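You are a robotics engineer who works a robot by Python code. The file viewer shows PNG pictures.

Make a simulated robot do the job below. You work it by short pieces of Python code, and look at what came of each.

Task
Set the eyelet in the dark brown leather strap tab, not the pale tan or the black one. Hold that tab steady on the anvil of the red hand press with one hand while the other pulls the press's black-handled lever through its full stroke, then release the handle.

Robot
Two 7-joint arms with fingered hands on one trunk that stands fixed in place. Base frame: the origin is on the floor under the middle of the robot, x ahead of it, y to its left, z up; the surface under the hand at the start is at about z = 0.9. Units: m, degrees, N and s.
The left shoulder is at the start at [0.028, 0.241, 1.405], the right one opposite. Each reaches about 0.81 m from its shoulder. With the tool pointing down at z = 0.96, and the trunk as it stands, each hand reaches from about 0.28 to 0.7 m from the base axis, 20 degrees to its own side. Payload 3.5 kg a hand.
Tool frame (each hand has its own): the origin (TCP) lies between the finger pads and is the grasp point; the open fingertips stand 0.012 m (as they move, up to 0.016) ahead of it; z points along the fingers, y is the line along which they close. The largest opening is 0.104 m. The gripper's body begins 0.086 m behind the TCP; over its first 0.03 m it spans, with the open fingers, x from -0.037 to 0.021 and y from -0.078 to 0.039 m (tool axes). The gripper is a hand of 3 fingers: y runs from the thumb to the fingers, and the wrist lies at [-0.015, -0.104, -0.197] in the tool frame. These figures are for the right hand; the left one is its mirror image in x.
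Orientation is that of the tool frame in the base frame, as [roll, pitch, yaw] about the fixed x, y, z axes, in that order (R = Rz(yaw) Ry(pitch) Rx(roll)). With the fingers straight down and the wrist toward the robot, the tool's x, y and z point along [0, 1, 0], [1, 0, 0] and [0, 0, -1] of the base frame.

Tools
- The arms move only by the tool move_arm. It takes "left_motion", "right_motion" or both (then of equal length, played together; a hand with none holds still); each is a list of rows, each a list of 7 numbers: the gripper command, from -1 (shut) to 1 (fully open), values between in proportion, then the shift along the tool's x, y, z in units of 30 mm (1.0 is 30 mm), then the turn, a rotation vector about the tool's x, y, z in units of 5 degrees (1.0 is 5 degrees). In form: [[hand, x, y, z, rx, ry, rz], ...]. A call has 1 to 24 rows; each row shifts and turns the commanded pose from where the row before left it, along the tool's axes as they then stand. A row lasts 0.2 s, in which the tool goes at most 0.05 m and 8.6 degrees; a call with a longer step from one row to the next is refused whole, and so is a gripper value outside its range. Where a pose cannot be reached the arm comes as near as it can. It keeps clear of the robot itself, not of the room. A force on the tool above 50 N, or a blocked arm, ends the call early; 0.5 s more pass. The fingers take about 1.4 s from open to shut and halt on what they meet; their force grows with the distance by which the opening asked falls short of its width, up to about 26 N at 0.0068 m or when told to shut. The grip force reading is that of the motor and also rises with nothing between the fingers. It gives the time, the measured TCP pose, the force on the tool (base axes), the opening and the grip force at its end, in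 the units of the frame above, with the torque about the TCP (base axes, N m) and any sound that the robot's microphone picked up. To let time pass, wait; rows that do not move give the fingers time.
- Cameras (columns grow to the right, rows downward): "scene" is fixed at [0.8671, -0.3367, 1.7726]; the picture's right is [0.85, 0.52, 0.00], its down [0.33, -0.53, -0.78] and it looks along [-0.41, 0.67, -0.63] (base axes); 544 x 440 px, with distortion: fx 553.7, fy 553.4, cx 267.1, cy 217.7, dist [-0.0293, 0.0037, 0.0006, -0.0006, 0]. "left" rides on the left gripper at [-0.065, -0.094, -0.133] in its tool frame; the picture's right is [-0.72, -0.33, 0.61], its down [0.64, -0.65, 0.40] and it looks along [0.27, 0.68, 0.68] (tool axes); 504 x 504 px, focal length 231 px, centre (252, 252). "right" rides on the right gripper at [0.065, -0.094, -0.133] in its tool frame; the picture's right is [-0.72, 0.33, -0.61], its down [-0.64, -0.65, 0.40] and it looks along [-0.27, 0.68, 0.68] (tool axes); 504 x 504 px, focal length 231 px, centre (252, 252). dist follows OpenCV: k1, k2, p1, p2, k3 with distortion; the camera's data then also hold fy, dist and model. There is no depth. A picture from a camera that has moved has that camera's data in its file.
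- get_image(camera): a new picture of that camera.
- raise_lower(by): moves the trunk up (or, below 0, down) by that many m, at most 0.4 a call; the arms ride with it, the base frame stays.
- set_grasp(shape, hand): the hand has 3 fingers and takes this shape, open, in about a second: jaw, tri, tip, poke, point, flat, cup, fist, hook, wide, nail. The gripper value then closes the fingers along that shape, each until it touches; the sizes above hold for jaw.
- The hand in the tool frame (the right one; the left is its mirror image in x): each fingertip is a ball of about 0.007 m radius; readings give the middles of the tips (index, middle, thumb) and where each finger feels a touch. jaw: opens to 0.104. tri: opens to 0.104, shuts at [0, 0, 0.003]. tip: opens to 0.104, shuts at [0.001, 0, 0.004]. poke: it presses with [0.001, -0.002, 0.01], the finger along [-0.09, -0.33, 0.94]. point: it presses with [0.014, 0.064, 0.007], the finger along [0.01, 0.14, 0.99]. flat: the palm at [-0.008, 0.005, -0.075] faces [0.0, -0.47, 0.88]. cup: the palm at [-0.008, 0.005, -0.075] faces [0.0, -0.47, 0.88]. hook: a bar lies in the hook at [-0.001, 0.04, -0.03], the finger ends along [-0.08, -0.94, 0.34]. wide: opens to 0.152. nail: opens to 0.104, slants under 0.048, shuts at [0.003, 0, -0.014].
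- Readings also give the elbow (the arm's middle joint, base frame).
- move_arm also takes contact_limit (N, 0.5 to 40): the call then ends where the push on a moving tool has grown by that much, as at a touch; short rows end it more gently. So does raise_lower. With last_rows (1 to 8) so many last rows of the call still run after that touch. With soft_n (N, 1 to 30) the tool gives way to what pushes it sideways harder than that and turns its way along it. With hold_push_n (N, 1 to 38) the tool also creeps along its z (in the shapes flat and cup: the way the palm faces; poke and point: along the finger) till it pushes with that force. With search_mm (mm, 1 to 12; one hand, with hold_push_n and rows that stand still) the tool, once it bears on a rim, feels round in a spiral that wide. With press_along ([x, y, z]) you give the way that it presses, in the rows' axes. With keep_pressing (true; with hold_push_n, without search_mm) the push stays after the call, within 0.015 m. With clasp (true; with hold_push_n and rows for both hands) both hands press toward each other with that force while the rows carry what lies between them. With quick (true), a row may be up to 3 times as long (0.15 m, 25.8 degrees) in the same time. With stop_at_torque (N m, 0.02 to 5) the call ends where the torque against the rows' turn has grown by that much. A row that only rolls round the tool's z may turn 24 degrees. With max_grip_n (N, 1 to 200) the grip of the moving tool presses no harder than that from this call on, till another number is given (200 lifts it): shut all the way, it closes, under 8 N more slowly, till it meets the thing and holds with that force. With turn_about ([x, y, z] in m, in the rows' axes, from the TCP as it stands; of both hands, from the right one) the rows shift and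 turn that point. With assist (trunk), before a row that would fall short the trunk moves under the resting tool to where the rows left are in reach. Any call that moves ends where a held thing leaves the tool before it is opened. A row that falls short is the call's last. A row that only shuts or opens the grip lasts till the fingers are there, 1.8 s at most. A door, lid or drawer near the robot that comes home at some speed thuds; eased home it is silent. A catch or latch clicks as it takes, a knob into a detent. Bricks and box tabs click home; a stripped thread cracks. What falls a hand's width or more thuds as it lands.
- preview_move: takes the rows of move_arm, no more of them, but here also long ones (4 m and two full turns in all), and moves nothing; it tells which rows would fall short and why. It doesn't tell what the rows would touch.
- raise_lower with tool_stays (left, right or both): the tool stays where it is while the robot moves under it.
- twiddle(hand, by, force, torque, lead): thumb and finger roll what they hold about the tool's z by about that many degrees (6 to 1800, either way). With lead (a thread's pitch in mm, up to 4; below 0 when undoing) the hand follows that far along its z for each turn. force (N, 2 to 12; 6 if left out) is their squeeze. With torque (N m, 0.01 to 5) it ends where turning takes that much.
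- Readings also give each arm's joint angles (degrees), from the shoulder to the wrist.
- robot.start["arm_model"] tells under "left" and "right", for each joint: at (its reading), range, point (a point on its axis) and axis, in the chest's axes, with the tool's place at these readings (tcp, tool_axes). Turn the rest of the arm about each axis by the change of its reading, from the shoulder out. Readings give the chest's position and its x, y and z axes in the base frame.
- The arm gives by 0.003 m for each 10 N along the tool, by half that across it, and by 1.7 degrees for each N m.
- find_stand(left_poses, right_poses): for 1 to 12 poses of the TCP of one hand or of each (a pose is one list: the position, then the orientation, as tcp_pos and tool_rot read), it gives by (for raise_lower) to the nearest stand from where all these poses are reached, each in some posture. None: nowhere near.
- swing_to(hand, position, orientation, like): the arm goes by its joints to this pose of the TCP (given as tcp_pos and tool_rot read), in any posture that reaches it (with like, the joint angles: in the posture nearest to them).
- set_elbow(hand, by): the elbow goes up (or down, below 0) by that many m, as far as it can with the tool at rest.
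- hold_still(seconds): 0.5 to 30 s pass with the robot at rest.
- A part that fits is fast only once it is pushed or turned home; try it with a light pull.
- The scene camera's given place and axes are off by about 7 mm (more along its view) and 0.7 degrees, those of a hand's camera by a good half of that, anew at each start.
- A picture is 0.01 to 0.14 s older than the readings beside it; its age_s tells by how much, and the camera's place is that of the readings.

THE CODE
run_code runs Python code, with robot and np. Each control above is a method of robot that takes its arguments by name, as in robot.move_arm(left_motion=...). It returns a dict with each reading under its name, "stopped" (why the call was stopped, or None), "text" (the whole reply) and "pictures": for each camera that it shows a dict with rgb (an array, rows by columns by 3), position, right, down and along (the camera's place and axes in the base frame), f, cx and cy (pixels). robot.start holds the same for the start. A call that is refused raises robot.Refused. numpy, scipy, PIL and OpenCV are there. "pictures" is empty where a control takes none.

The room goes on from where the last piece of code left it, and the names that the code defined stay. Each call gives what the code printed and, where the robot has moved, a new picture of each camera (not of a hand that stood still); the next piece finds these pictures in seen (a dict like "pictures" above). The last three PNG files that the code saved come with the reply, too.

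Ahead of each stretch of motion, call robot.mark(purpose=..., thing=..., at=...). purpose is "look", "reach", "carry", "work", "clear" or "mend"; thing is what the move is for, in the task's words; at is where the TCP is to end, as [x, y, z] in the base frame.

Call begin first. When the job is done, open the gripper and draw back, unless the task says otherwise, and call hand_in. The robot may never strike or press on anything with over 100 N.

Request:
begin()

```text
The code runs in /workdir/runs/start0.
t: 0.0
left_tcp_pos: [0.3964, 0.339, 1.4281]
left_tool_rot: [-180.0, 0.1, 90.0]
left_wrist_force: [-0.5, -0.5, 0.1]
left_moment: [-0.02, 0.02, -0.01]
left_width: 0.1037
left_grip_force: 0.0
left_shape: jaw
left_fingertips: [[-0.0064, 0.0585, 0.0034], [0.0105, 0.0596, 0.0038], [-0.0005, -0.0589, 0.0013]]
left_joint angles: [82.8, 60.8, -29.2, 114.8, 78.1, -115.2, 40.0]
left_elbow: [0.1895, 0.4985, 1.4064]
right_tcp_pos: [0.4758, -0.0202, 1.4487]
right_tool_rot: [180.0, 0.0, 90.0]
right_wrist_force: [0.0, -0.1, 0.3]
right_moment: [0.01, 0.0, -0.01]
right_width: 0.1039
right_grip_force: 0.0
right_shape: jaw
right_fingertips: [[0.0061, 0.0575, 0.003], [-0.0118, 0.0596, 0.0043], [0.0006, -0.0588, 0.0018]]
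right_joint angles: [114.7, 12.8, -73.8, 84.9, -104.7, 101.5, -111.2]
right_elbow: [0.2985, -0.282, 1.5314]
trunk travel left (down, up): [-0.5, 0.254]
chest position: [0.008, 0.0002, 1.4058]
chest axes: [[0.9997, -0.0002, -0.0227], [0.0002, 1.0, 0.0], [0.0227, 0.0, 0.9997]]
at 0 s; pictures: scene, right, left
```

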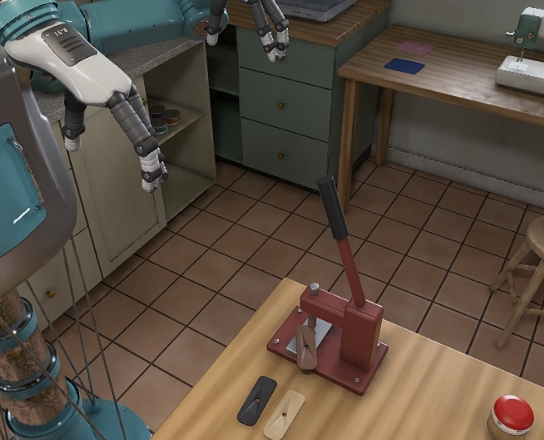

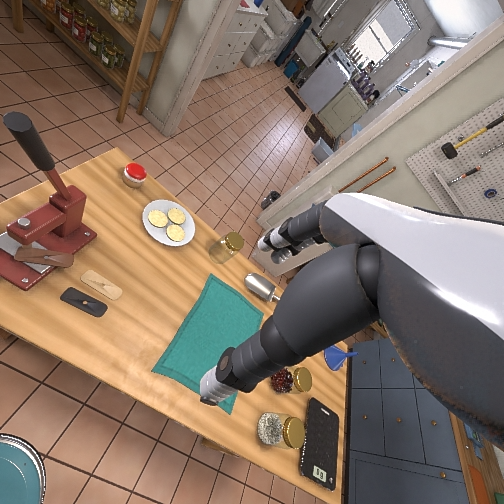

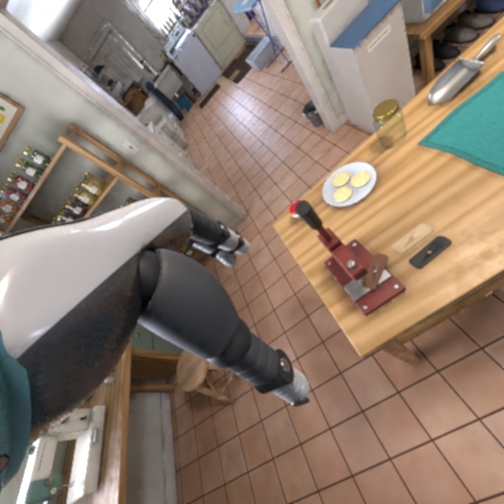

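```python
from PIL import Image
import cv2, json
print(robot.start.keys())
print(robot.start['text'])
for k,p in robot.start['pictures'].items():
    print(k,{a:(b if a!='rgb' else b.shape) for a,b in p.items()})
print(robot.start['arm_model'])
def crop(p,box,s,name):
    im=Image.fromarray(p['rgb']).crop(box); im=im.resize((im.width*s,im.height*s),Image.BICUBIC); im.save(name)
P=robot.start['pictures']
crop(P['scene'],(220,160,420,440),4,'a.png')
crop(P['right'],(0,100,160,330),5,'b.png')
crop(P['left'],(280,180,470,330),6,'c.png')
```

```text
dict_keys(['stopped', 'text', 't', 'left_tcp_pos', 'left_tool_rot', 'left_wrist_force', 'left_moment', 'left_width', 'left_grip_force', 'left_shape', 'left_fingertips', 'left_joint angles', 'left_elbow', 'right_tcp_pos', 'right_tool_rot', 'right_wrist_force', 'right_moment', 'right_width', 'right_grip_force', 'right_shape', 'right_fingertips', 'right_joint angles', 'right_elbow', 'trunk travel left (down, up)', 'chest position', 'chest axes', 'pictures', 'arm_model'])
t: 0.0
left_tcp_pos: [0.3964, 0.339, 1.4281]
left_tool_rot: [-180.0, 0.1, 90.0]
left_wrist_force: [-0.5, -0.5, 0.1]
left_moment: [-0.02, 0.02, -0.01]
left_width: 0.1037
left_grip_force: 0.0
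left_shape: jaw
left_fingertips: [[-0.0064, 0.0585, 0.0034], [0.0105, 0.0596, 0.0038], [-0.0005, -0.0589, 0.0013]]
left_joint angles: [82.8, 60.8, -29.2, 114.8, 78.1, -115.2, 40.0]
left_elbow: [0.1895, 0.4985, 1.4064]
right_tcp_pos: [0.4758, -0.0202, 1.4487]
right_tool_rot: [180.0, 0.0, 90.0]
right_wrist_force: [0.0, -0.1, 0.3]
right_moment: [0.01, 0.0, -0.01]
right_width: 0.1039
right_grip_force: 0.0
right_shape: jaw
right_fingertips: [[0.0061, 0.0575, 0.003], [-0.0118, 0.0596, 0.0043], [0.0006, -0.0588, 0.0018]]
right_joint angles: [114.7, 12.8, -73.8, 84.9, -104.7, 101.5, -111.2]
right_elbow: [0.2985, -0.282, 1.5314]
trunk travel left (down, up): [-0.5, 0.254]
chest position: [0.008, 0.0002, 1.4058]
chest axes: [[0.9997, -0.0002, -0.0227], [0.0002, 1.0, 0.0], [0.0227, 0.0, 0.9997]]
scene {'position': array([ 0.8671, -0.3367,  1.7726]), 'right': array([0.8527, 0.5225, 0.    ]), 'down': array([ 0.3268, -0.5333, -0.7803]), 'along': array([-0.4077,  0.6653, -0.6254]), 'f': 553.7, 'cx': 267.1, 'cy': 217.7, 'fy': 553.4, 'dist': array([-0.0293,  0.0037,  0.0006, -0.0006,  0.    ]), 'model': 'radial', 'age_s': 0.074, 'rgb': (440, 544, 3)}
right {'position': array([0.3829, 0.045 , 1.5811]), 'right': array([ 0.3249, -0.7199,  0.6134]), 'down': array([-0.654 , -0.6395, -0.4043]), 'along': array([ 0.6833, -0.2698, -0.6785]), 'f': 230.9, 'cx': 252.0, 'cy': 252.0, 'age_s': 0.053, 'rgb': (504, 504, 3)}
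left {'position': array([0.3019, 0.2741, 1.5603]), 'right': array([-0.3272, -0.7183, -0.614 ]), 'down': array([-0.6519,  0.642 , -0.4036]), 'along': array([ 0.6841,  0.2682, -0.6783]), 'f': 230.9, 'cx': 252.0, 'cy': 252.0, 'age_s': 0.053, 'rgb': (504, 504, 3)}
{'left': {'at': [82.81, 60.81, -29.23, 114.8, 78.06, -115.17, 40.02], 'range': [[-66.0, 170.0], [-23.0, 147.0], [-147.0, 147.0], [2.0, 144.0], [-164.0, 164.0], [-115.0, 115.0], [-172.0, 172.0]], 'point': [[0.02, 0.1735, 0.0], [0.02, 0.2405, 0.0], [0.0638, 0.3195, -0.0055], [0.1812, 0.497, 0.0049], [0.2252, 0.465, 0.0811], [0.2782, 0.3547, 0.2256], [0.3124, 0.3548, 0.1824]], 'axis': [[0.0, -1.0, 0.0], [0.1252, 0.0, 0.9921], [-0.4839, -0.873, 0.061], [0.6947, -0.4257, -0.5798], [-0.2801, 0.5824, -0.7631], [-0.5045, -0.7656, -0.3991], [-0.6201, -0.0004, 0.7845]], 'slides': [False, False, False, False, False, False, False], 'tcp': [0.3872, 0.3397, 0.0308], 'tool_axes': [[0.0, 1.0, 0.0005], [0.9997, 0.0, 0.0231], [0.0231, 0.0005, -0.9997]]}, 'right': {'at': [114.69, 12.79, -73.82, 84.93, -104.68, 101.52, -111.23], 'range': [[-66.0, 170.0], [-23.0, 147.0], [-147.0, 147.0], [2.0, 144.0], [-164.0, 164.0], [-115.0, 115.0], [-172.0, 172.0]], 'point': [[0.02, -0.1735, 0.0], [0.02, -0.2405, 0.0], [0.1002, -0.2606, 0.0369], [0.2894, -0.2804, 0.1327], [0.3284, -0.2078, 0.177], [0.3577, -0.0349, 0.2483], [0.3918, -0.0349, 0.2052]], 'axis': [[0.0, -1.0, 0.0], [0.4176, 0.0, -0.9086], [0.8861, -0.2214, 0.4073], [-0.4572, -0.2718, 0.8468], [0.1549, 0.9133, 0.3768], [-0.7313, 0.3624, -0.5778], [0.6199, -0.0002, -0.7847]], 'slides': [False, False, False, False, False, False, False], 'tcp': [0.4666, -0.0198, 0.0535], 'tool_axes': [[0.0004, 1.0, 0.0001], [0.9997, -0.0004, 0.0229], [0.0229, 0.0001, -0.9997]]}}
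at 0 s; pictures: a.png, b.png, c.png
```

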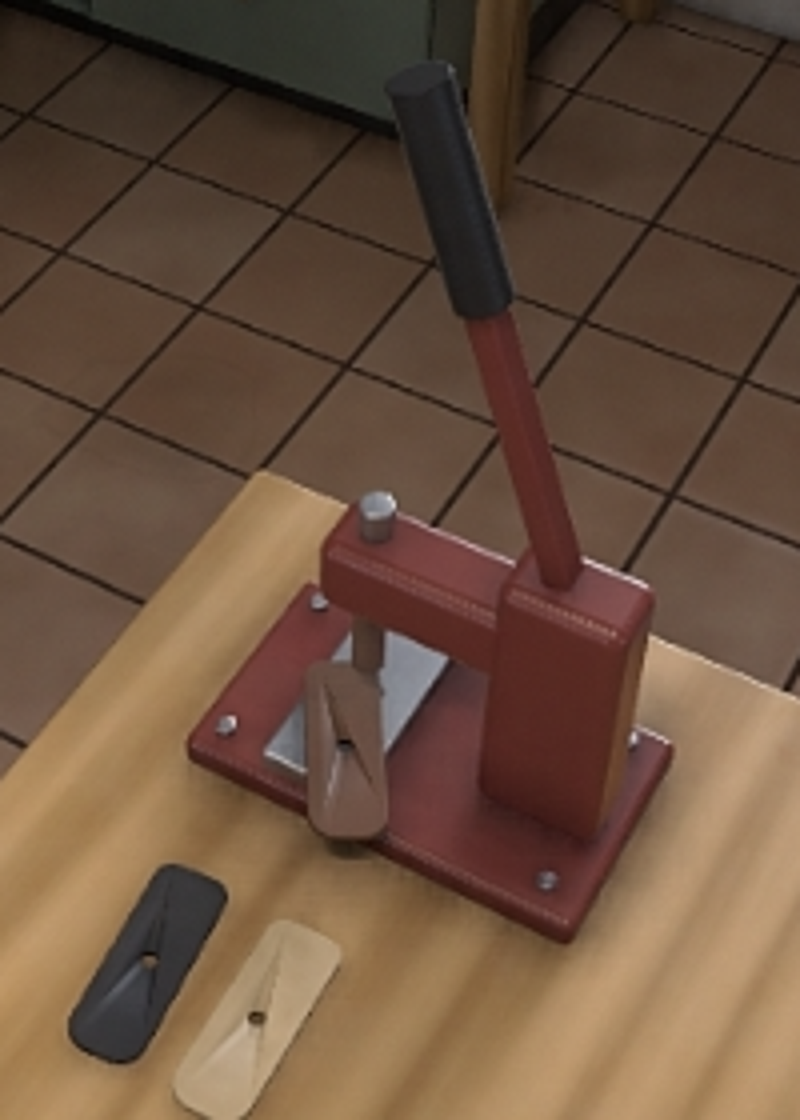

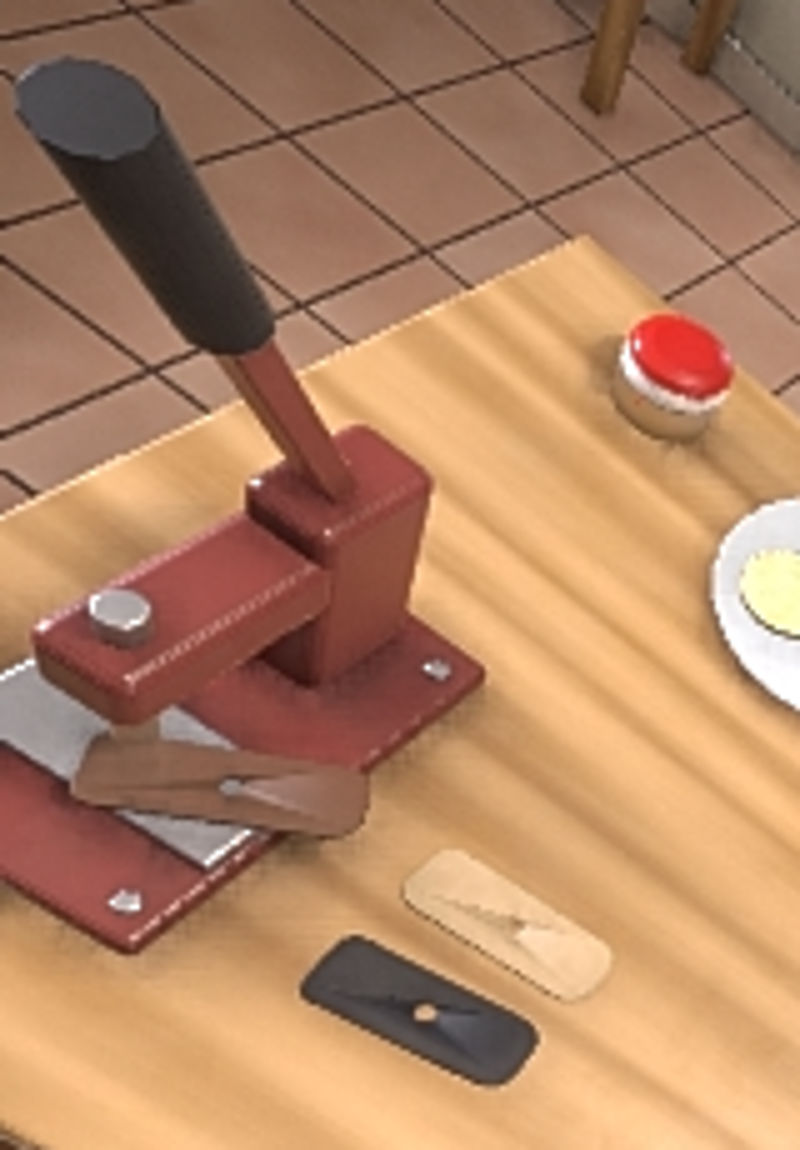

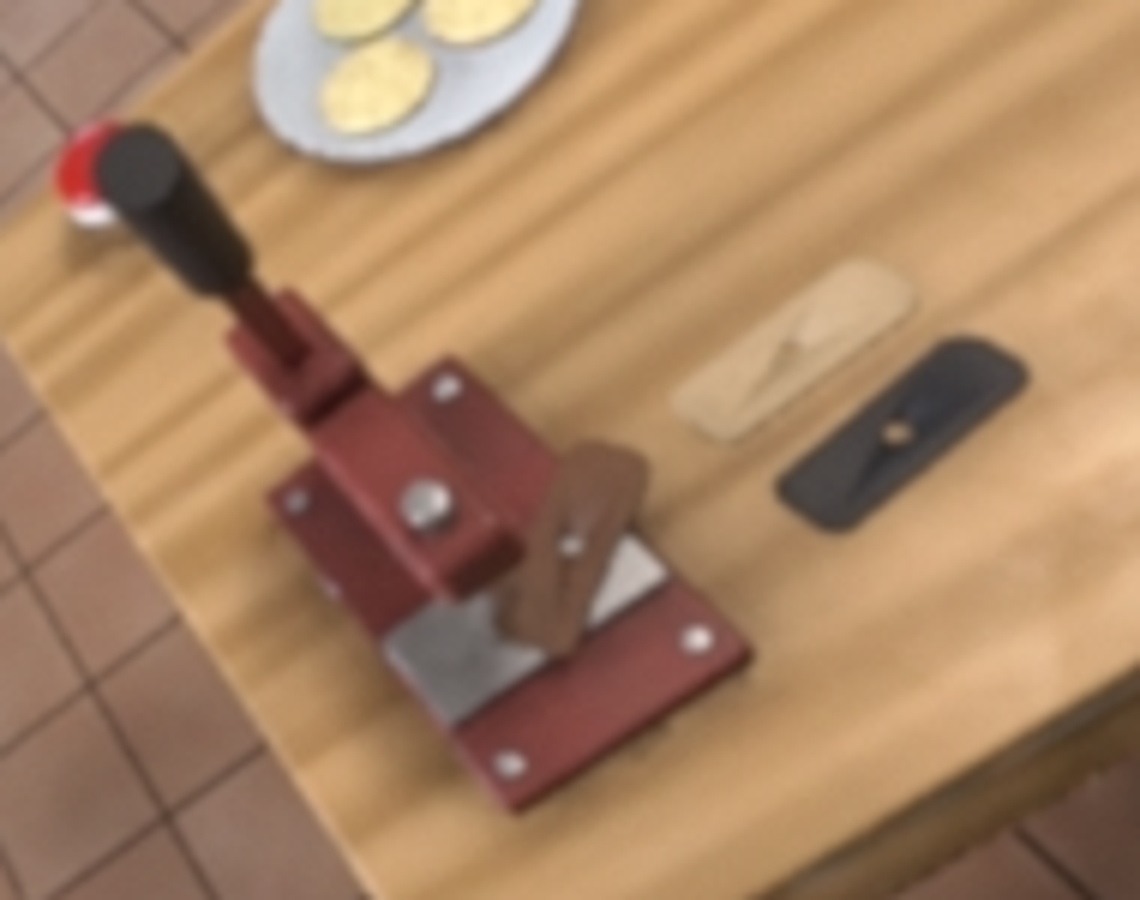

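```python
def avg(cam,n=6):
    ps=[robot.get_image(camera=cam) for i in range(n)]
    ps=[p['pictures'][cam] for p in ps]
    q=dict(ps[0]); q['rgb']=np.mean([p['rgb'].astype(float) for p in ps],0).round().astype(np.uint8)
    return q
A={c:avg(c) for c in ['scene','right','left']}
def crop(p,box,s,name,gain=1.0,grid=10):
    from PIL import ImageDraw
    a=(255*(p['rgb']/255.)**(1/gain)).astype(np.uint8)
    im=Image.fromarray(a).crop(box); im=im.resize((im.width*s,im.height*s),Image.BICUBIC)
    d=ImageDraw.Draw(im)
    if grid:
        for u in range((box[0]//grid+1)*grid,box[2],grid):
            x=(u-box[0]+.5)*s; d.line([(x,0),(x,8)],fill=(0,255,255)); d.text((x+2,8),str(u),fill=(0,255,255))
        for v in range((box[1]//grid+1)*grid,box[3],grid):
            y=(v-box[1]+.5)*s; d.line([(0,y),(8,y)],fill=(0,255,255)); d.text((10,y-4),str(v),fill=(0,255,255))
    im.save(name); return im
crop(A['scene'],(260,275,360,385),10,'a.png',1.4)
crop(A['right'],(0,200,90,300),11,'b.png',1.2)
crop(A['left'],(330,240,410,320),12,'c.png',1.2)
```

```text
at 0 s; pictures: a.png, b.png, c.png
```

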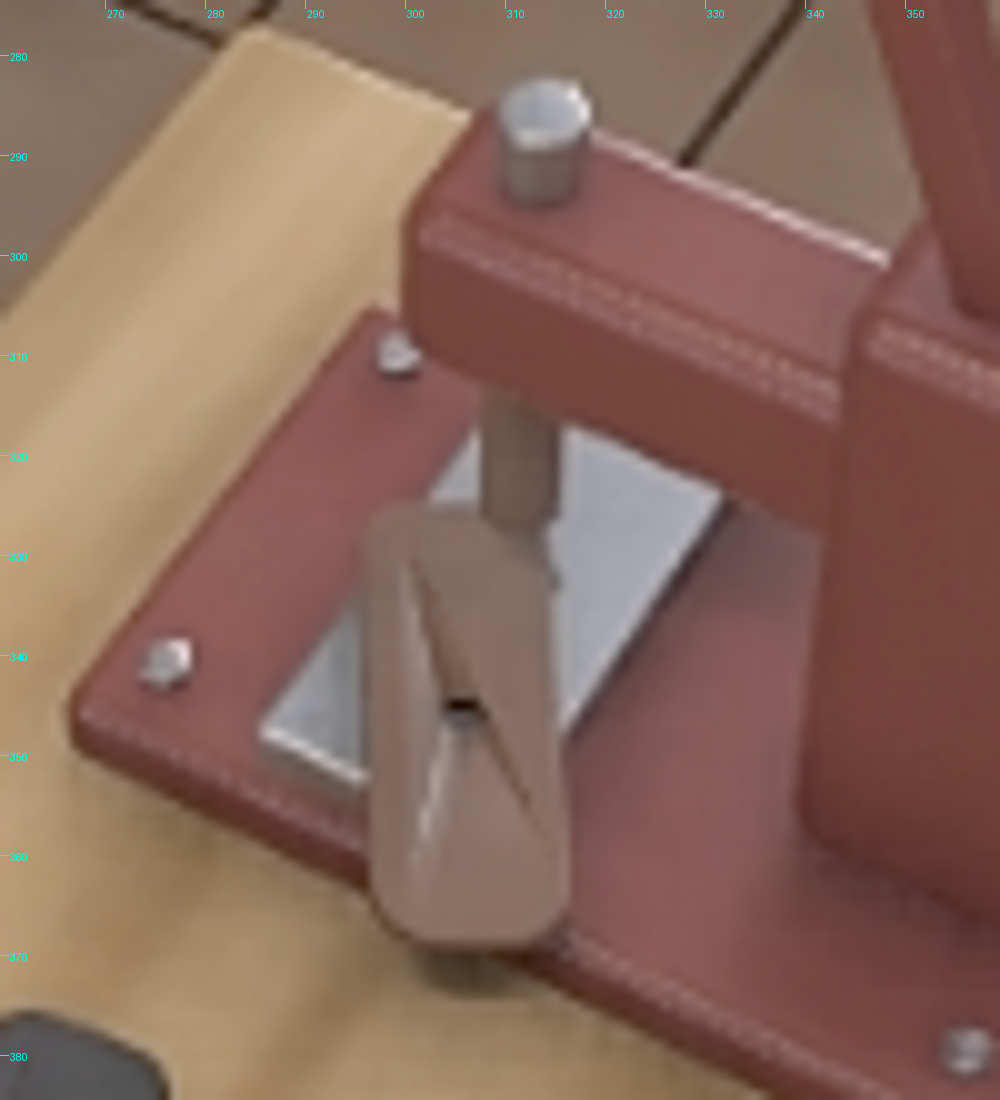

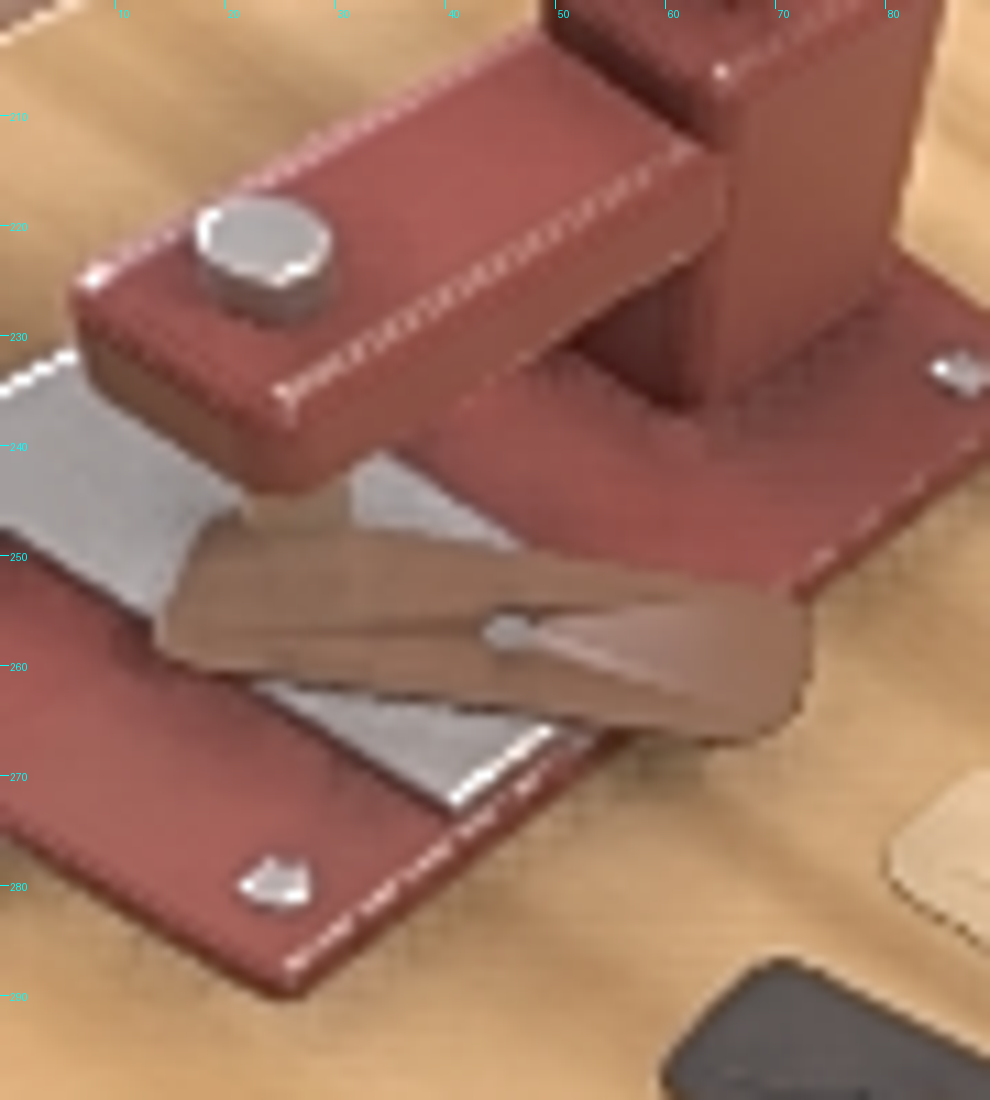

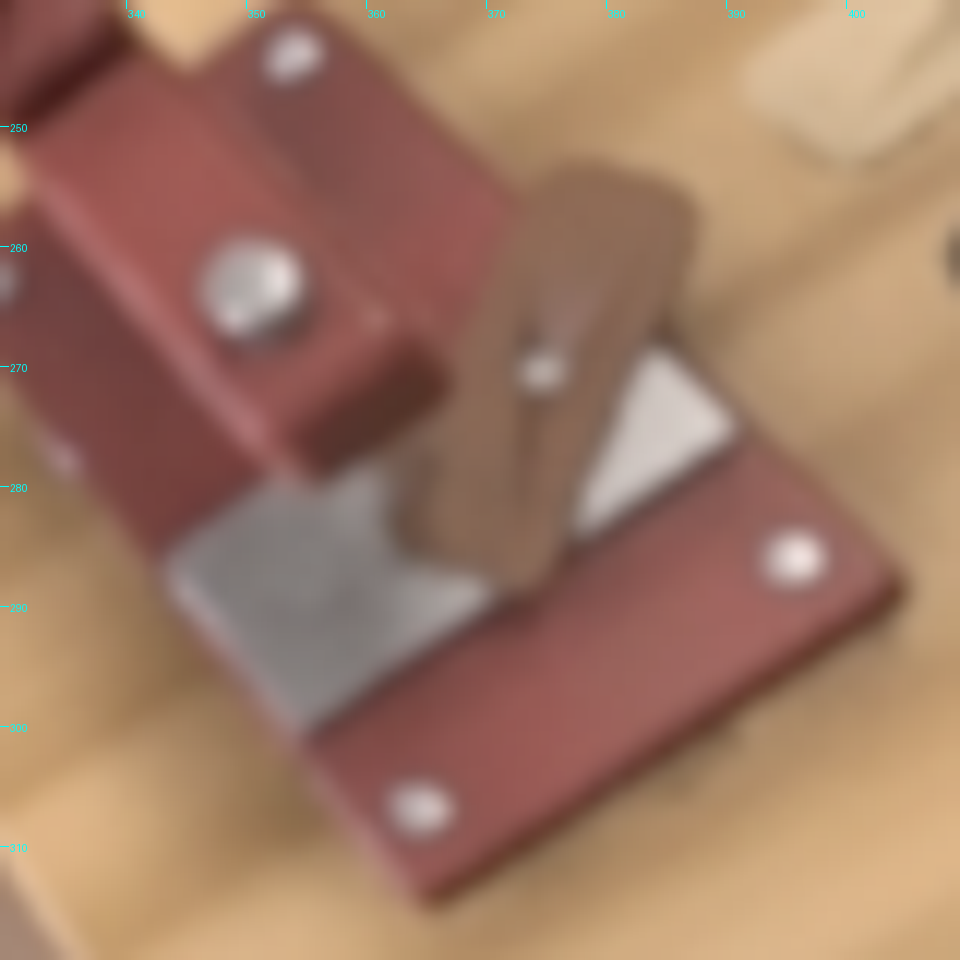

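```python
def ray(p,u,v):
    fy=p.get('fy',p['f'])
    if 'dist' in p:
        K=np.array([[p['f'],0,p['cx']],[0,fy,p['cy']],[0,0,1]])
        x,y=cv2.undistortPoints(np.array([[[u,v]]],float),K,np.array(p['dist']))[0,0]
    else: x,y=(u-p['cx'])/p['f'],(v-p['cy'])/fy
    d=p['along']+x*p['right']+y*p['down']; return np.array(p['position']),d/np.linalg.norm(d)
def proj(p,X):
    d=np.array(X)-p['position']; x,y,z=d@p['right'],d@p['down'],d@p['along']; x/=z;y/=z
    if 'dist' in p:
        k1,k2,p1,p2,k3=p['dist']; r=x*x+y*y; f=1+k1*r+k2*r*r
        x,y=x*f+2*p1*x*y+p2*(r+2*x*x),y*f+p1*(r+2*y*y)+2*p2*x*y
    return np.array([p['cx']+p['f']*x,p['cy']+p.get('fy',p['f'])*y])
def tri(obs):
    M=np.zeros((3,3));b=np.zeros(3)
    for p,uv in obs:
        o,d=ray(p,*uv); Q=np.eye(3)-np.outer(d,d); M+=Q;b+=Q@o
    X=np.linalg.solve(M,b); return X,[np.round(proj(p,X)-uv,1).tolist() for p,uv in obs]
def onz(p,uv,z):
    o,d=ray(p,*uv); return o+d*(z-o[2])/d[2]
S,R_,L_=A['scene'],A['right'],A['left']
pts={'ramtop':{'scene':(314,285.7),'right':(23.4,221.1),'left':(350.5,263.3)},
'boltFR':{'scene':(276.3,340.5),'right':(24.7,279.7),'left':(395.8,286)},
'boltFL':{'scene':(299.3,309.7),'left':(364.5,306.8)},
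'boltBR':{'scene':(356.2,379.3),'right':(87,233.3),'left':(353.9,244.1)},
'plateFR':{'scene':(285.7,348),'right':(40.9,272.7),'left':(390.8,274.9)},
'hole':{'scene':(305.7,345.7),'right':(45.9,256.9),'left':(374.6,270.4)},
'blackhole':{'scene':(220+150/4-.5,160+960/4-.5),'right':(425/5-.5,100+1013/5-.5),'left':(280+897/6-.5,180+432/6-.5)},
'tanhole':{'scene':(220+256/4-.5,160+1017/4-.5),'right':(518/5-.5,100+923/5-.5),'left':(280+795/6-.5,180+345/6-.5)},
'handletop':{'scene':(220+420/4-.5,160+80/4-.5),'right':(88/5-.5,100+108/5-.5),'left':(280+140/6-.5,180+168/6-.5)},
'leverroot':{'scene':(220+562/4-.5,160+578/4-.5),'right':(325/5-.5,100+482/5-.5),'left':(280+292/6-.5,180+358/6-.5)},
}
for k,v in pts.items():
    X,e=tri([(A[c],uv) for c,uv in v.items()]); print(k,X.round(4),e)
    if 'right' in v: print('   hands only',tri([(A[c],v[c]) for c in ['right','left']]))
crop(A['scene'],(300,165,390,330),6,'a.png',1.4)
crop(A['right'],(0,100,100,220),8,'b.png',1.2)
crop(A['left'],(285,190,375,280),10,'c.png',1.2)
```

```text
ramtop [0.5733 0.2748 1.0673] [[-7.4, 5.3], [-3.4, -4.4], [-3.8, -1.3]]
   hands only (array([0.57417397, 0.27092383, 1.05302563]), [[-0.3, 0.7], [-0.5, -0.3]])
boltFR [0.5238 0.2302 0.9353] [[-7.4, 4.1], [-3.2, -3.6], [-3.5, -1.5]]
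   hands only (array([0.52439599, 0.22573333, 0.91520666]), [[-0.3, 0.5], [-0.5, -0.3]])
boltFL [0.5252 0.3231 0.9386] [[-5.5, 2.1], [-5.0, -1.0]]
boltBR [0.6882 0.2309 0.932 ] [[-7.7, 5.0], [-1.9, -2.9], [-3.1, -0.9]]
   hands only (array([0.690068  , 0.22588151, 0.91704349]), [[-0.3, 0.5], [-0.5, -0.3]])
plateFR [0.5501 0.2204 0.941 ] [[-7.4, 4.2], [-2.9, -3.5], [-3.3, -1.4]]
   hands only (array([0.55128597, 0.21573022, 0.92156301]), [[-0.2, 0.5], [-0.4, -0.2]])
hole [0.5813 0.2401 0.9456] [[-7.3, 4.7], [-3.1, -3.8], [-2.9, -1.4]]
   hands only (array([0.58447426, 0.23617215, 0.92300323]), [[-0.2, 0.3], [-0.3, -0.1]])
blackhole [0.5532 0.1166 0.9154] [[-7.5, 3.7], [-2.7, -3.0], [-3.2, -1.4]]
   hands only (array([0.55575188, 0.10927508, 0.89245828]), [[-0.2, 0.4], [-0.4, -0.2]])
tanhole [0.6082 0.115  0.9186] [[-7.5, 4.0], [-2.6, -2.2], [-3.5, -1.4]]
   hands only (array([0.61184487, 0.10791266, 0.89769136]), [[-0.4, 1.0], [-1.0, -0.5]])
handletop [0.5802 0.2742 1.2936] [[-7.2, 7.4], [-3.9, -6.4], [-5.7, -1.4]]
   hands only (array([0.57894262, 0.26957934, 1.28680604]), [[-0.6, 1.6], [-1.1, -0.7]])
leverroot [0.6611 0.2762 1.069 ] [[-7.2, 5.5], [-2.1, -3.5], [-3.4, -0.9]]
   hands only (array([0.66152354, 0.27197008, 1.05863986]), [[-0.3, 0.7], [-0.5, -0.3]])
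at 0 s; pictures: a.png, b.png, c.png
```

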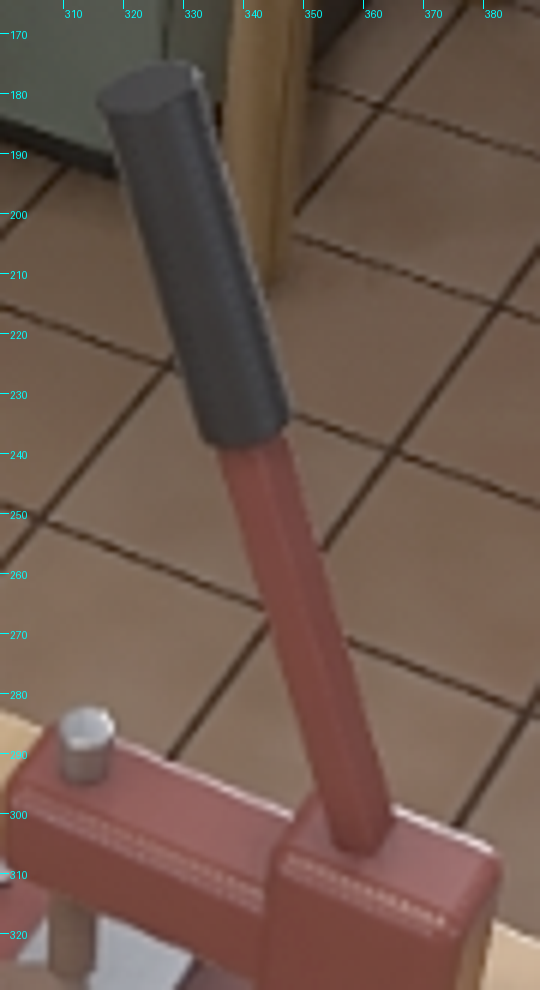

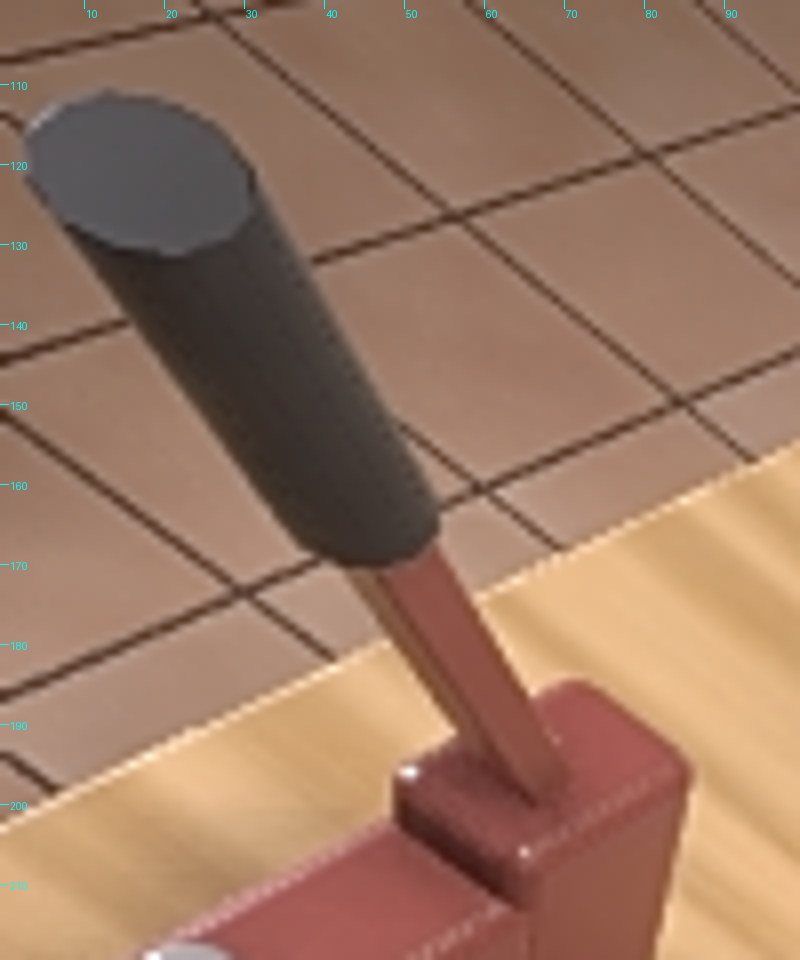

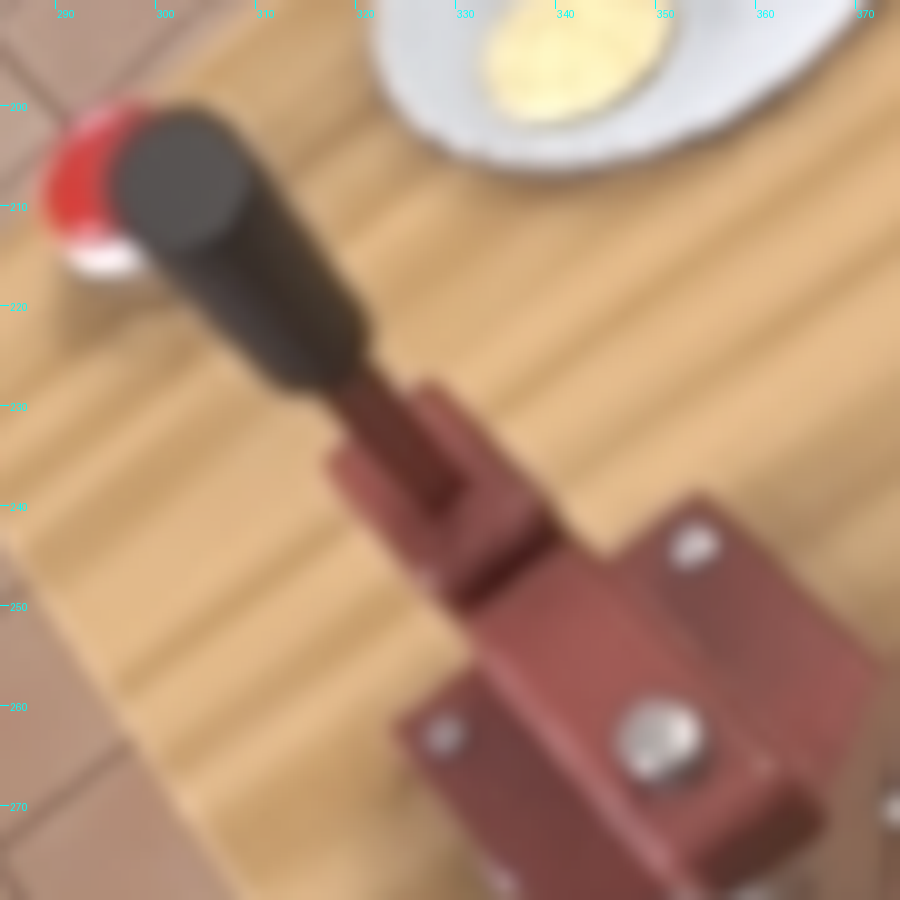

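```python
crop(A['scene'],(50,0,300,205),4,'a.png',1.4,grid=20)
crop(A['scene'],(225,300,400,440),6,'b.png',1.4)
crop(A['scene'],(290,310,330,375),16,'c.png',1.2,grid=5)
from scipy.spatial.transform import Rotation as Rot
def RM(rpy): return Rot.from_euler('xyz',rpy,degrees=True).as_matrix()
st=robot.start
for h in ['left','right']:
    for t in st[h+'_fingertips']:
        X=np.array(st[h+'_tcp_pos'])+RM(st[h+'_tool_rot'])@np.array(t)
        print(h,X.round(4),proj(S,X).round(1),proj(A[h],X).round(1))
```

```text
left [0.4549 0.3326 1.4247] [265.9  71.4] [242.4 243.9]
left [0.456  0.3495 1.4243] [272.3  67.9] [229.7 255. ]
left [0.3375 0.3385 1.4268] [205.2  52.9] [294.  377.8]
right [ 0.5333 -0.0141  1.4457] [151.4 191.8] [261.2 245.6]
right [ 0.5354 -0.032   1.4444] [141.2 202.7] [274.4 257.1]
right [ 0.417  -0.0196  1.4469] [ 65.9 160.6] [208.7 380.4]
at 0 s; pictures: a.png, b.png, c.png
```

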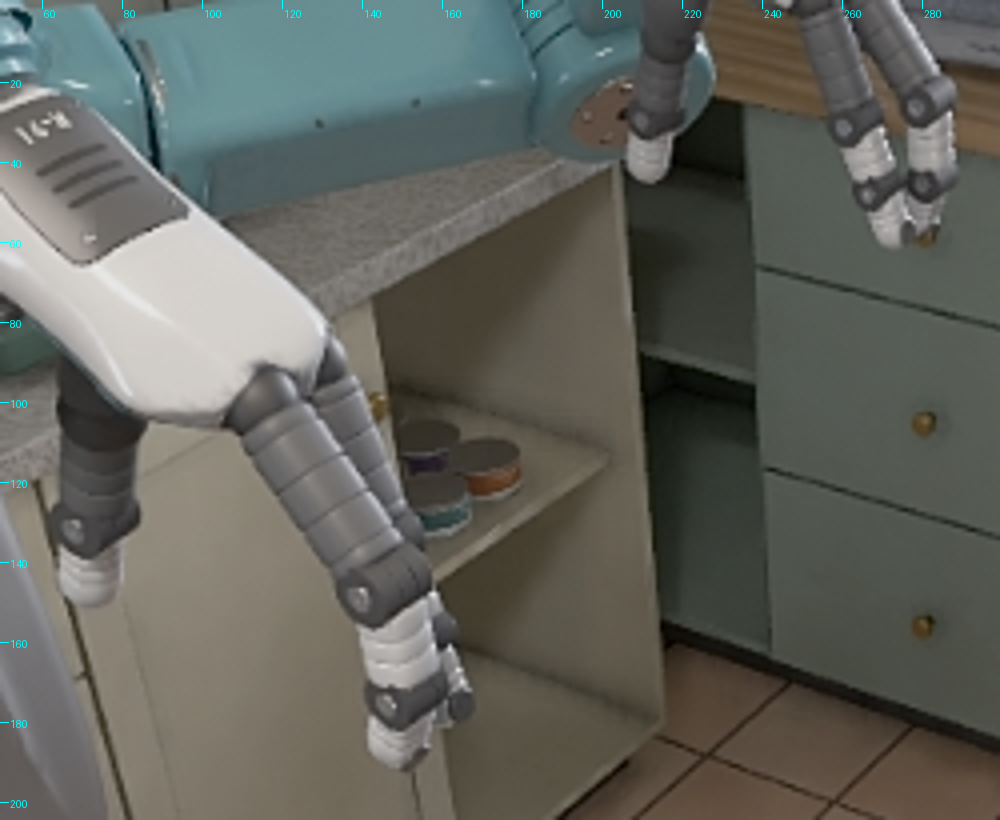

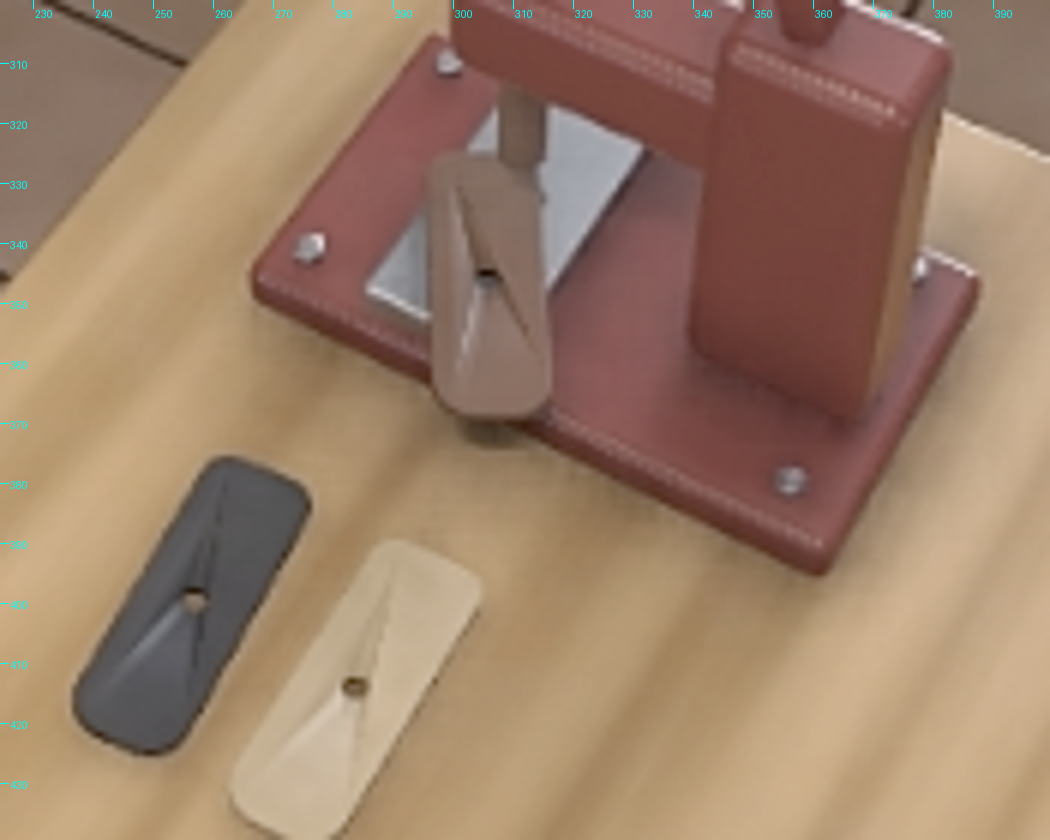

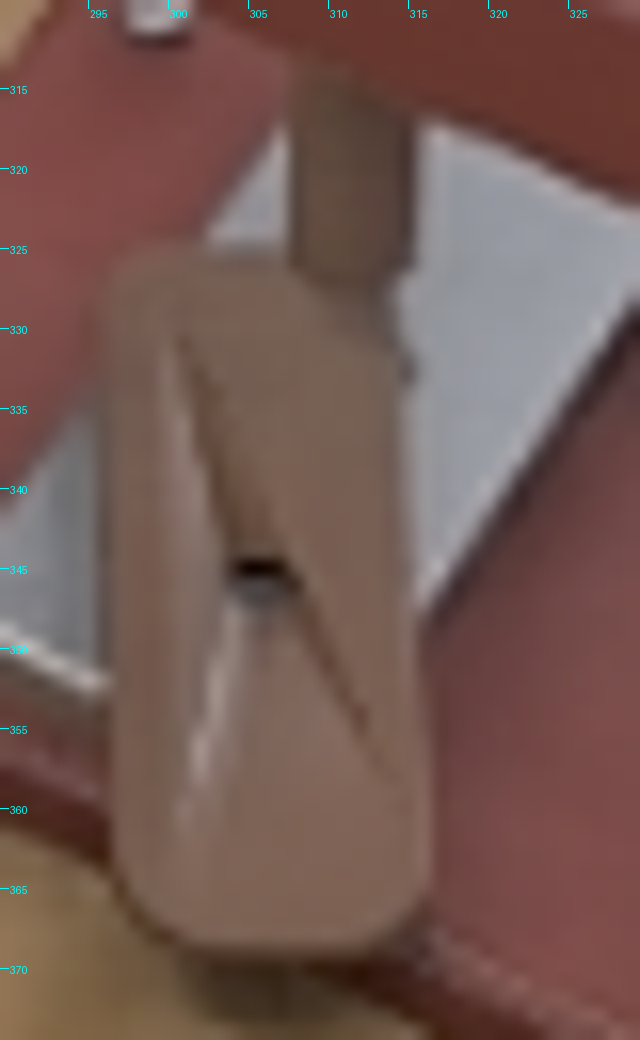

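```python
from scipy.optimize import least_squares
def adj(p,x):
    q=dict(p); Q=Rot.from_rotvec(np.radians(x[3:6])).as_matrix()
    q['position']=p['position']+x[:3]
    for k in ['right','down','along']: q[k]=Q@p[k]
    return q
pts['handletop']={'scene':(300+150/6-.5,165+87/6-.5),'right':(138/8-.5,100+172/8-.5),'left':(285+180/10-.5,190+180/10-.5)}
pts['blackhole']['scene']=(225+195/6-.5,300+598/6-.5); pts['tanhole']['scene']=(225+355/6-.5,300+686/6-.5)
pts['hole']['scene']=(305.7,345.5)
pts['plateBL']={'scene':(260+725/10-.5,275+492/10-.5),'left':(330+168/12-.5,240+565/12-.5)}
known=[([0.4549,0.3326,1.4247],(272.3,56)),([0.3375,0.3385,1.4268],(211.5,39.5)),([0.5354,-0.032,1.4444],(149.3,185)),([0.417,-0.0196,1.4469],(72,143.8))]
names=[k for k in pts if k!='leverroot']
cams=['scene','right','left']
def res(x):
    C={c:adj(A[c],x[6*i:6*i+6]) for i,c in enumerate(cams)}
    r=[]
    for i,c in enumerate(cams):
        s=(0.007,0.7) if c=='scene' else (0.003,0.3)
        r+=list(x[6*i:6*i+3]/s[0])+list(x[6*i+3:6*i+6]/s[1])
    X={k:x[18+3*j:21+3*j] for j,k in enumerate(names)}
    for k in names:
        for c,uv in pts[k].items(): r+=list((proj(C[c],X[k])-uv)/0.4)
    for Y,uv in known: r+=list((proj(C['scene'],Y)-uv)/1.2)
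    r+=[(X['boltFR'][2]-X['boltFL'][2])/.0005,(X['boltFR'][2]-X['boltBR'][2])/.0005,(X['blackhole'][2]-X['tanhole'][2])/.0005,(X['plateFR'][2]-X['plateBL'][2])/.001]
    return np.array(r)
x0=np.concatenate([np.zeros(18)]+[tri([(A[c],uv) for c,uv in pts[k].items()])[0] for k in names])
sol=least_squares(res,x0); x=sol.x
print(x[:18].reshape(3,6).round(4),sol.cost)
C={c:adj(A[c],x[6*i:6*i+6]) for i,c in enumerate(cams)}; xcam=x[:18].reshape(3,6).copy()
W={}
for k in pts:
    X,e=tri([(C[c],uv) for c,uv in pts[k].items()]); W[k]=X; print(k,X.round(4),e)
for z in [0.915,0.92,0.925,0.93,0.94,0.95,0.96]:
    X=W['ramtop'].copy(); X[2]=z; print(z,[proj(C[c],X).round(1) for c in cams])
```

```text
[[-0.0013 -0.0078 -0.0112 -0.552  -0.0788  0.2372]
 [ 0.0009  0.001  -0.0038  0.2205 -0.1564 -0.0382]
 [ 0.0045  0.0024 -0.0014 -0.1981 -0.0416  0.3581]] 43.1834889399832
ramtop [0.5769 0.2732 1.0537] [[-0.2, 0.1], [0.0, -0.0], [-0.2, -0.0]]
boltFR [0.5275 0.228  0.9179] [[-0.4, 0.0], [0.3, -0.0], [-0.4, 0.1]]
boltFL [0.5277 0.318  0.918 ] [[-0.1, 0.0], [-0.1, -0.0]]
boltBR [0.6931 0.2288 0.9176] [[-0.3, 0.0], [0.1, 0.1], [-0.3, 0.0]]
plateFR [0.5541 0.218  0.9243] [[-0.3, 0.0], [0.2, -0.1], [-0.2, 0.1]]
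hole [0.5853 0.2381 0.93  ] [[-0.2, 0.3], [-0.3, -0.3], [0.1, -0.1]]
blackhole [0.5577 0.1126 0.8991] [[-0.3, 0.1], [0.1, -0.3], [0.1, 0.1]]
tanhole [0.6136 0.1111 0.9026] [[-0.0, -0.0], [-0.1, 0.4], [-0.4, -0.2]]
handletop [0.5822 0.2727 1.2851] [[-0.1, -0.0], [-0.0, 0.2], [-0.2, -0.1]]
leverroot [0.6649 0.2746 1.057 ] [[0.3, -0.3], [0.2, 0.4], [-0.0, 0.0]]
plateBL [0.6017 0.3252 0.9169] [[2.0, -1.0], [1.6, 0.3]]
0.915 [array([310.1, 336.2]), array([ 27.1, 251.8]), array([367. , 282.5])]
0.92 [array([310.3, 334.5]), array([ 27. , 250.9]), array([366.4, 281.9])]
0.925 [array([310.4, 332.8]), array([ 26.9, 250. ]), array([365.9, 281.3])]
0.93 [array([310.5, 331.1]), array([ 26.8, 249. ]), array([365.4, 280.7])]
0.94 [array([310.7, 327.7]), array([ 26.5, 247.1]), array([364.3, 279.5])]
0.95 [array([311. , 324.3]), array([ 26.3, 245.2]), array([363.2, 278.2])]
0.96 [array([311.2, 320.8]), array([ 26.1, 243.1]), array([362.1, 277. ])]
at 0 s; pictures: none, as the robot has not moved
```

```python
del pts['plateBL']; pts['plateFL']={'left':(330+305/12-.5,240+730/12-.5)}
del pts['plateFL']
names=[k for k in pts if k!='leverroot']
def res(x):
    C={c:adj(A[c],x[6*i:6*i+6]) for i,c in enumerate(cams)}
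    r=[]
    for i,c in enumerate(cams):
        s=(0.007,0.7) if c=='scene' else (0.003,0.3)
        r+=list(x[6*i:6*i+3]/s[0])+list(x[6*i+3:6*i+6]/s[1])
    X={k:x[18+3*j:21+3*j] for j,k in enumerate(names)}
    for k in names:
        for c,uv in pts[k].items(): r+=list((proj(C[c],X[k])-uv)/0.4)
    for Y,uv in known: r+=list((proj(C['scene'],Y)-uv)/1.2)
    r+=[(X['boltFR'][2]-X['boltFL'][2])/.0005,(X['boltFR'][2]-X['boltBR'][2])/.0005,(X['blackhole'][2]-X['tanhole'][2])/.001]
    return np.array(r)
x0=np.concatenate([np.zeros(18)]+[tri([(A[c],uv) for c,uv in pts[k].items()])[0] for k in names])
sol=least_squares(res,x0); x=sol.x
print(x[:18].reshape(3,6).round(4),sol.cost)
C={c:adj(A[c],x[6*i:6*i+6]) for i,c in enumerate(cams)}; xcam=x[:18].reshape(3,6).copy()
for k in pts:
    X,e=tri([(C[c],uv) for c,uv in pts[k].items()]); W[k]=X; print(k,X.round(4),e)
def projN(p,X):
    d=X-p['position']; x,y,z=d@p['right'],d@p['down'],d@p['along']; x=x/z;y=y/z
    if 'dist' in p:
        k1,k2,p1,p2,k3=p['dist']; r=x*x+y*y; f=1+k1*r+k2*r*r
        x,y=x*f+2*p1*x*y+p2*(r+2*x*x),y*f+p1*(r+2*y*y)+2*p2*x*y
    return np.stack([p['cx']+p['f']*x,p['cy']+p.get('fy',p['f'])*y],-1)
from PIL import ImageDraw
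def rect(p,z,xr=(0.51,0.66),yr=(0.17,0.34),s=4000,marks=[],gain=1.2):
    # top view: picture right = +x, up = +y
    xs=np.arange(xr[0],xr[1],1/s); ys=np.arange(yr[1],yr[0],-1/s)
    X,Y=np.meshgrid(xs,ys); uv=projN(p,np.stack([X,Y,np.full_like(X,z)],-1)).astype(np.float32)
    a=cv2.remap(p['rgb'],uv[...,0],uv[...,1],cv2.INTER_CUBIC)
    im=Image.fromarray((255*(a/255.)**(1/gain)).astype(np.uint8)); d=ImageDraw.Draw(im)
    for gx in np.arange(np.ceil(xr[0]*100),xr[1]*100):
        u=(gx/100-xr[0])*s; d.line([(u,0),(u,8)],fill=(0,255,255)); d.text((u+2,8),'%d'%gx,fill=(0,255,255))
    for gy in np.arange(np.ceil(yr[0]*100),yr[1]*100):
        v=(yr[1]-gy/100)*s; d.line([(0,v),(8,v)],fill=(0,255,255)); d.text((10,v-4),'%d'%gy,fill=(0,255,255))
    for m in marks:
        u,v=(m[0]-xr[0])*s,(yr[1]-m[1])*s; d.line([(u-8,v),(u+8,v)],fill=(0,255,0)); d.line([(u,v-8),(u,v+8)],fill=(0,255,0))
    return im
def hcat(ims,name):
    o=Image.new('RGB',(sum(i.width for i in ims),max(i.height for i in ims))); u=0
    for i in ims: o.paste(i,(u,0)); u+=i.width
    o.save(name)
hcat([rect(C[c],W['hole'][2],marks=[W['ramtop'],W['hole']]) for c in cams],'a.png')
hcat([rect(C[c],W['blackhole'][2],xr=(0.51,0.66),yr=(0.04,0.18),marks=[W['blackhole']]) for c in cams],'b.png')
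hcat([rect(C[c],W['plateFR'][2],marks=[W['ramtop']]) for c in cams],'c.png')
```

```text
[[ 3.000e-04 -6.100e-03 -1.020e-02 -8.409e-01  8.980e-02  2.717e-01]
 [ 1.000e-03 -2.000e-04 -3.200e-03  1.714e-01  2.600e-02 -1.091e-01]
 [ 1.400e-03  1.500e-03  8.000e-04 -1.292e-01 -6.020e-02  2.585e-01]] 10.076152770515309
ramtop [0.5761 0.2721 1.0519] [[-0.0, 0.0], [-0.1, 0.0], [-0.0, -0.0]]
boltFR [0.526  0.2267 0.9155] [[-0.2, -0.0], [0.2, 0.0], [-0.2, 0.0]]
boltFL [0.5262 0.3173 0.9151] [[0.2, -0.1], [0.2, 0.0]]
boltBR [0.6922 0.2271 0.9156] [[0.0, -0.1], [0.1, 0.1], [-0.0, 0.1]]
plateFR [0.5527 0.2166 0.922 ] [[-0.1, -0.0], [0.2, -0.0], [-0.0, 0.1]]
hole [0.5841 0.2367 0.9277] [[0.1, 0.2], [-0.4, -0.3], [0.3, -0.1]]
blackhole [0.5561 0.1108 0.8971] [[-0.2, 0.1], [0.0, -0.2], [0.1, 0.1]]
tanhole [0.6121 0.1092 0.9008] [[0.1, -0.1], [-0.1, 0.4], [-0.3, -0.2]]
handletop [0.5823 0.2716 1.2842] [[-0.0, -0.0], [0.1, 0.1], [-0.1, -0.0]]
leverroot [0.6643 0.2732 1.0554] [[0.5, -0.4], [0.2, 0.3], [0.2, 0.1]]
at 0 s; pictures: a.png, b.png, c.png
```

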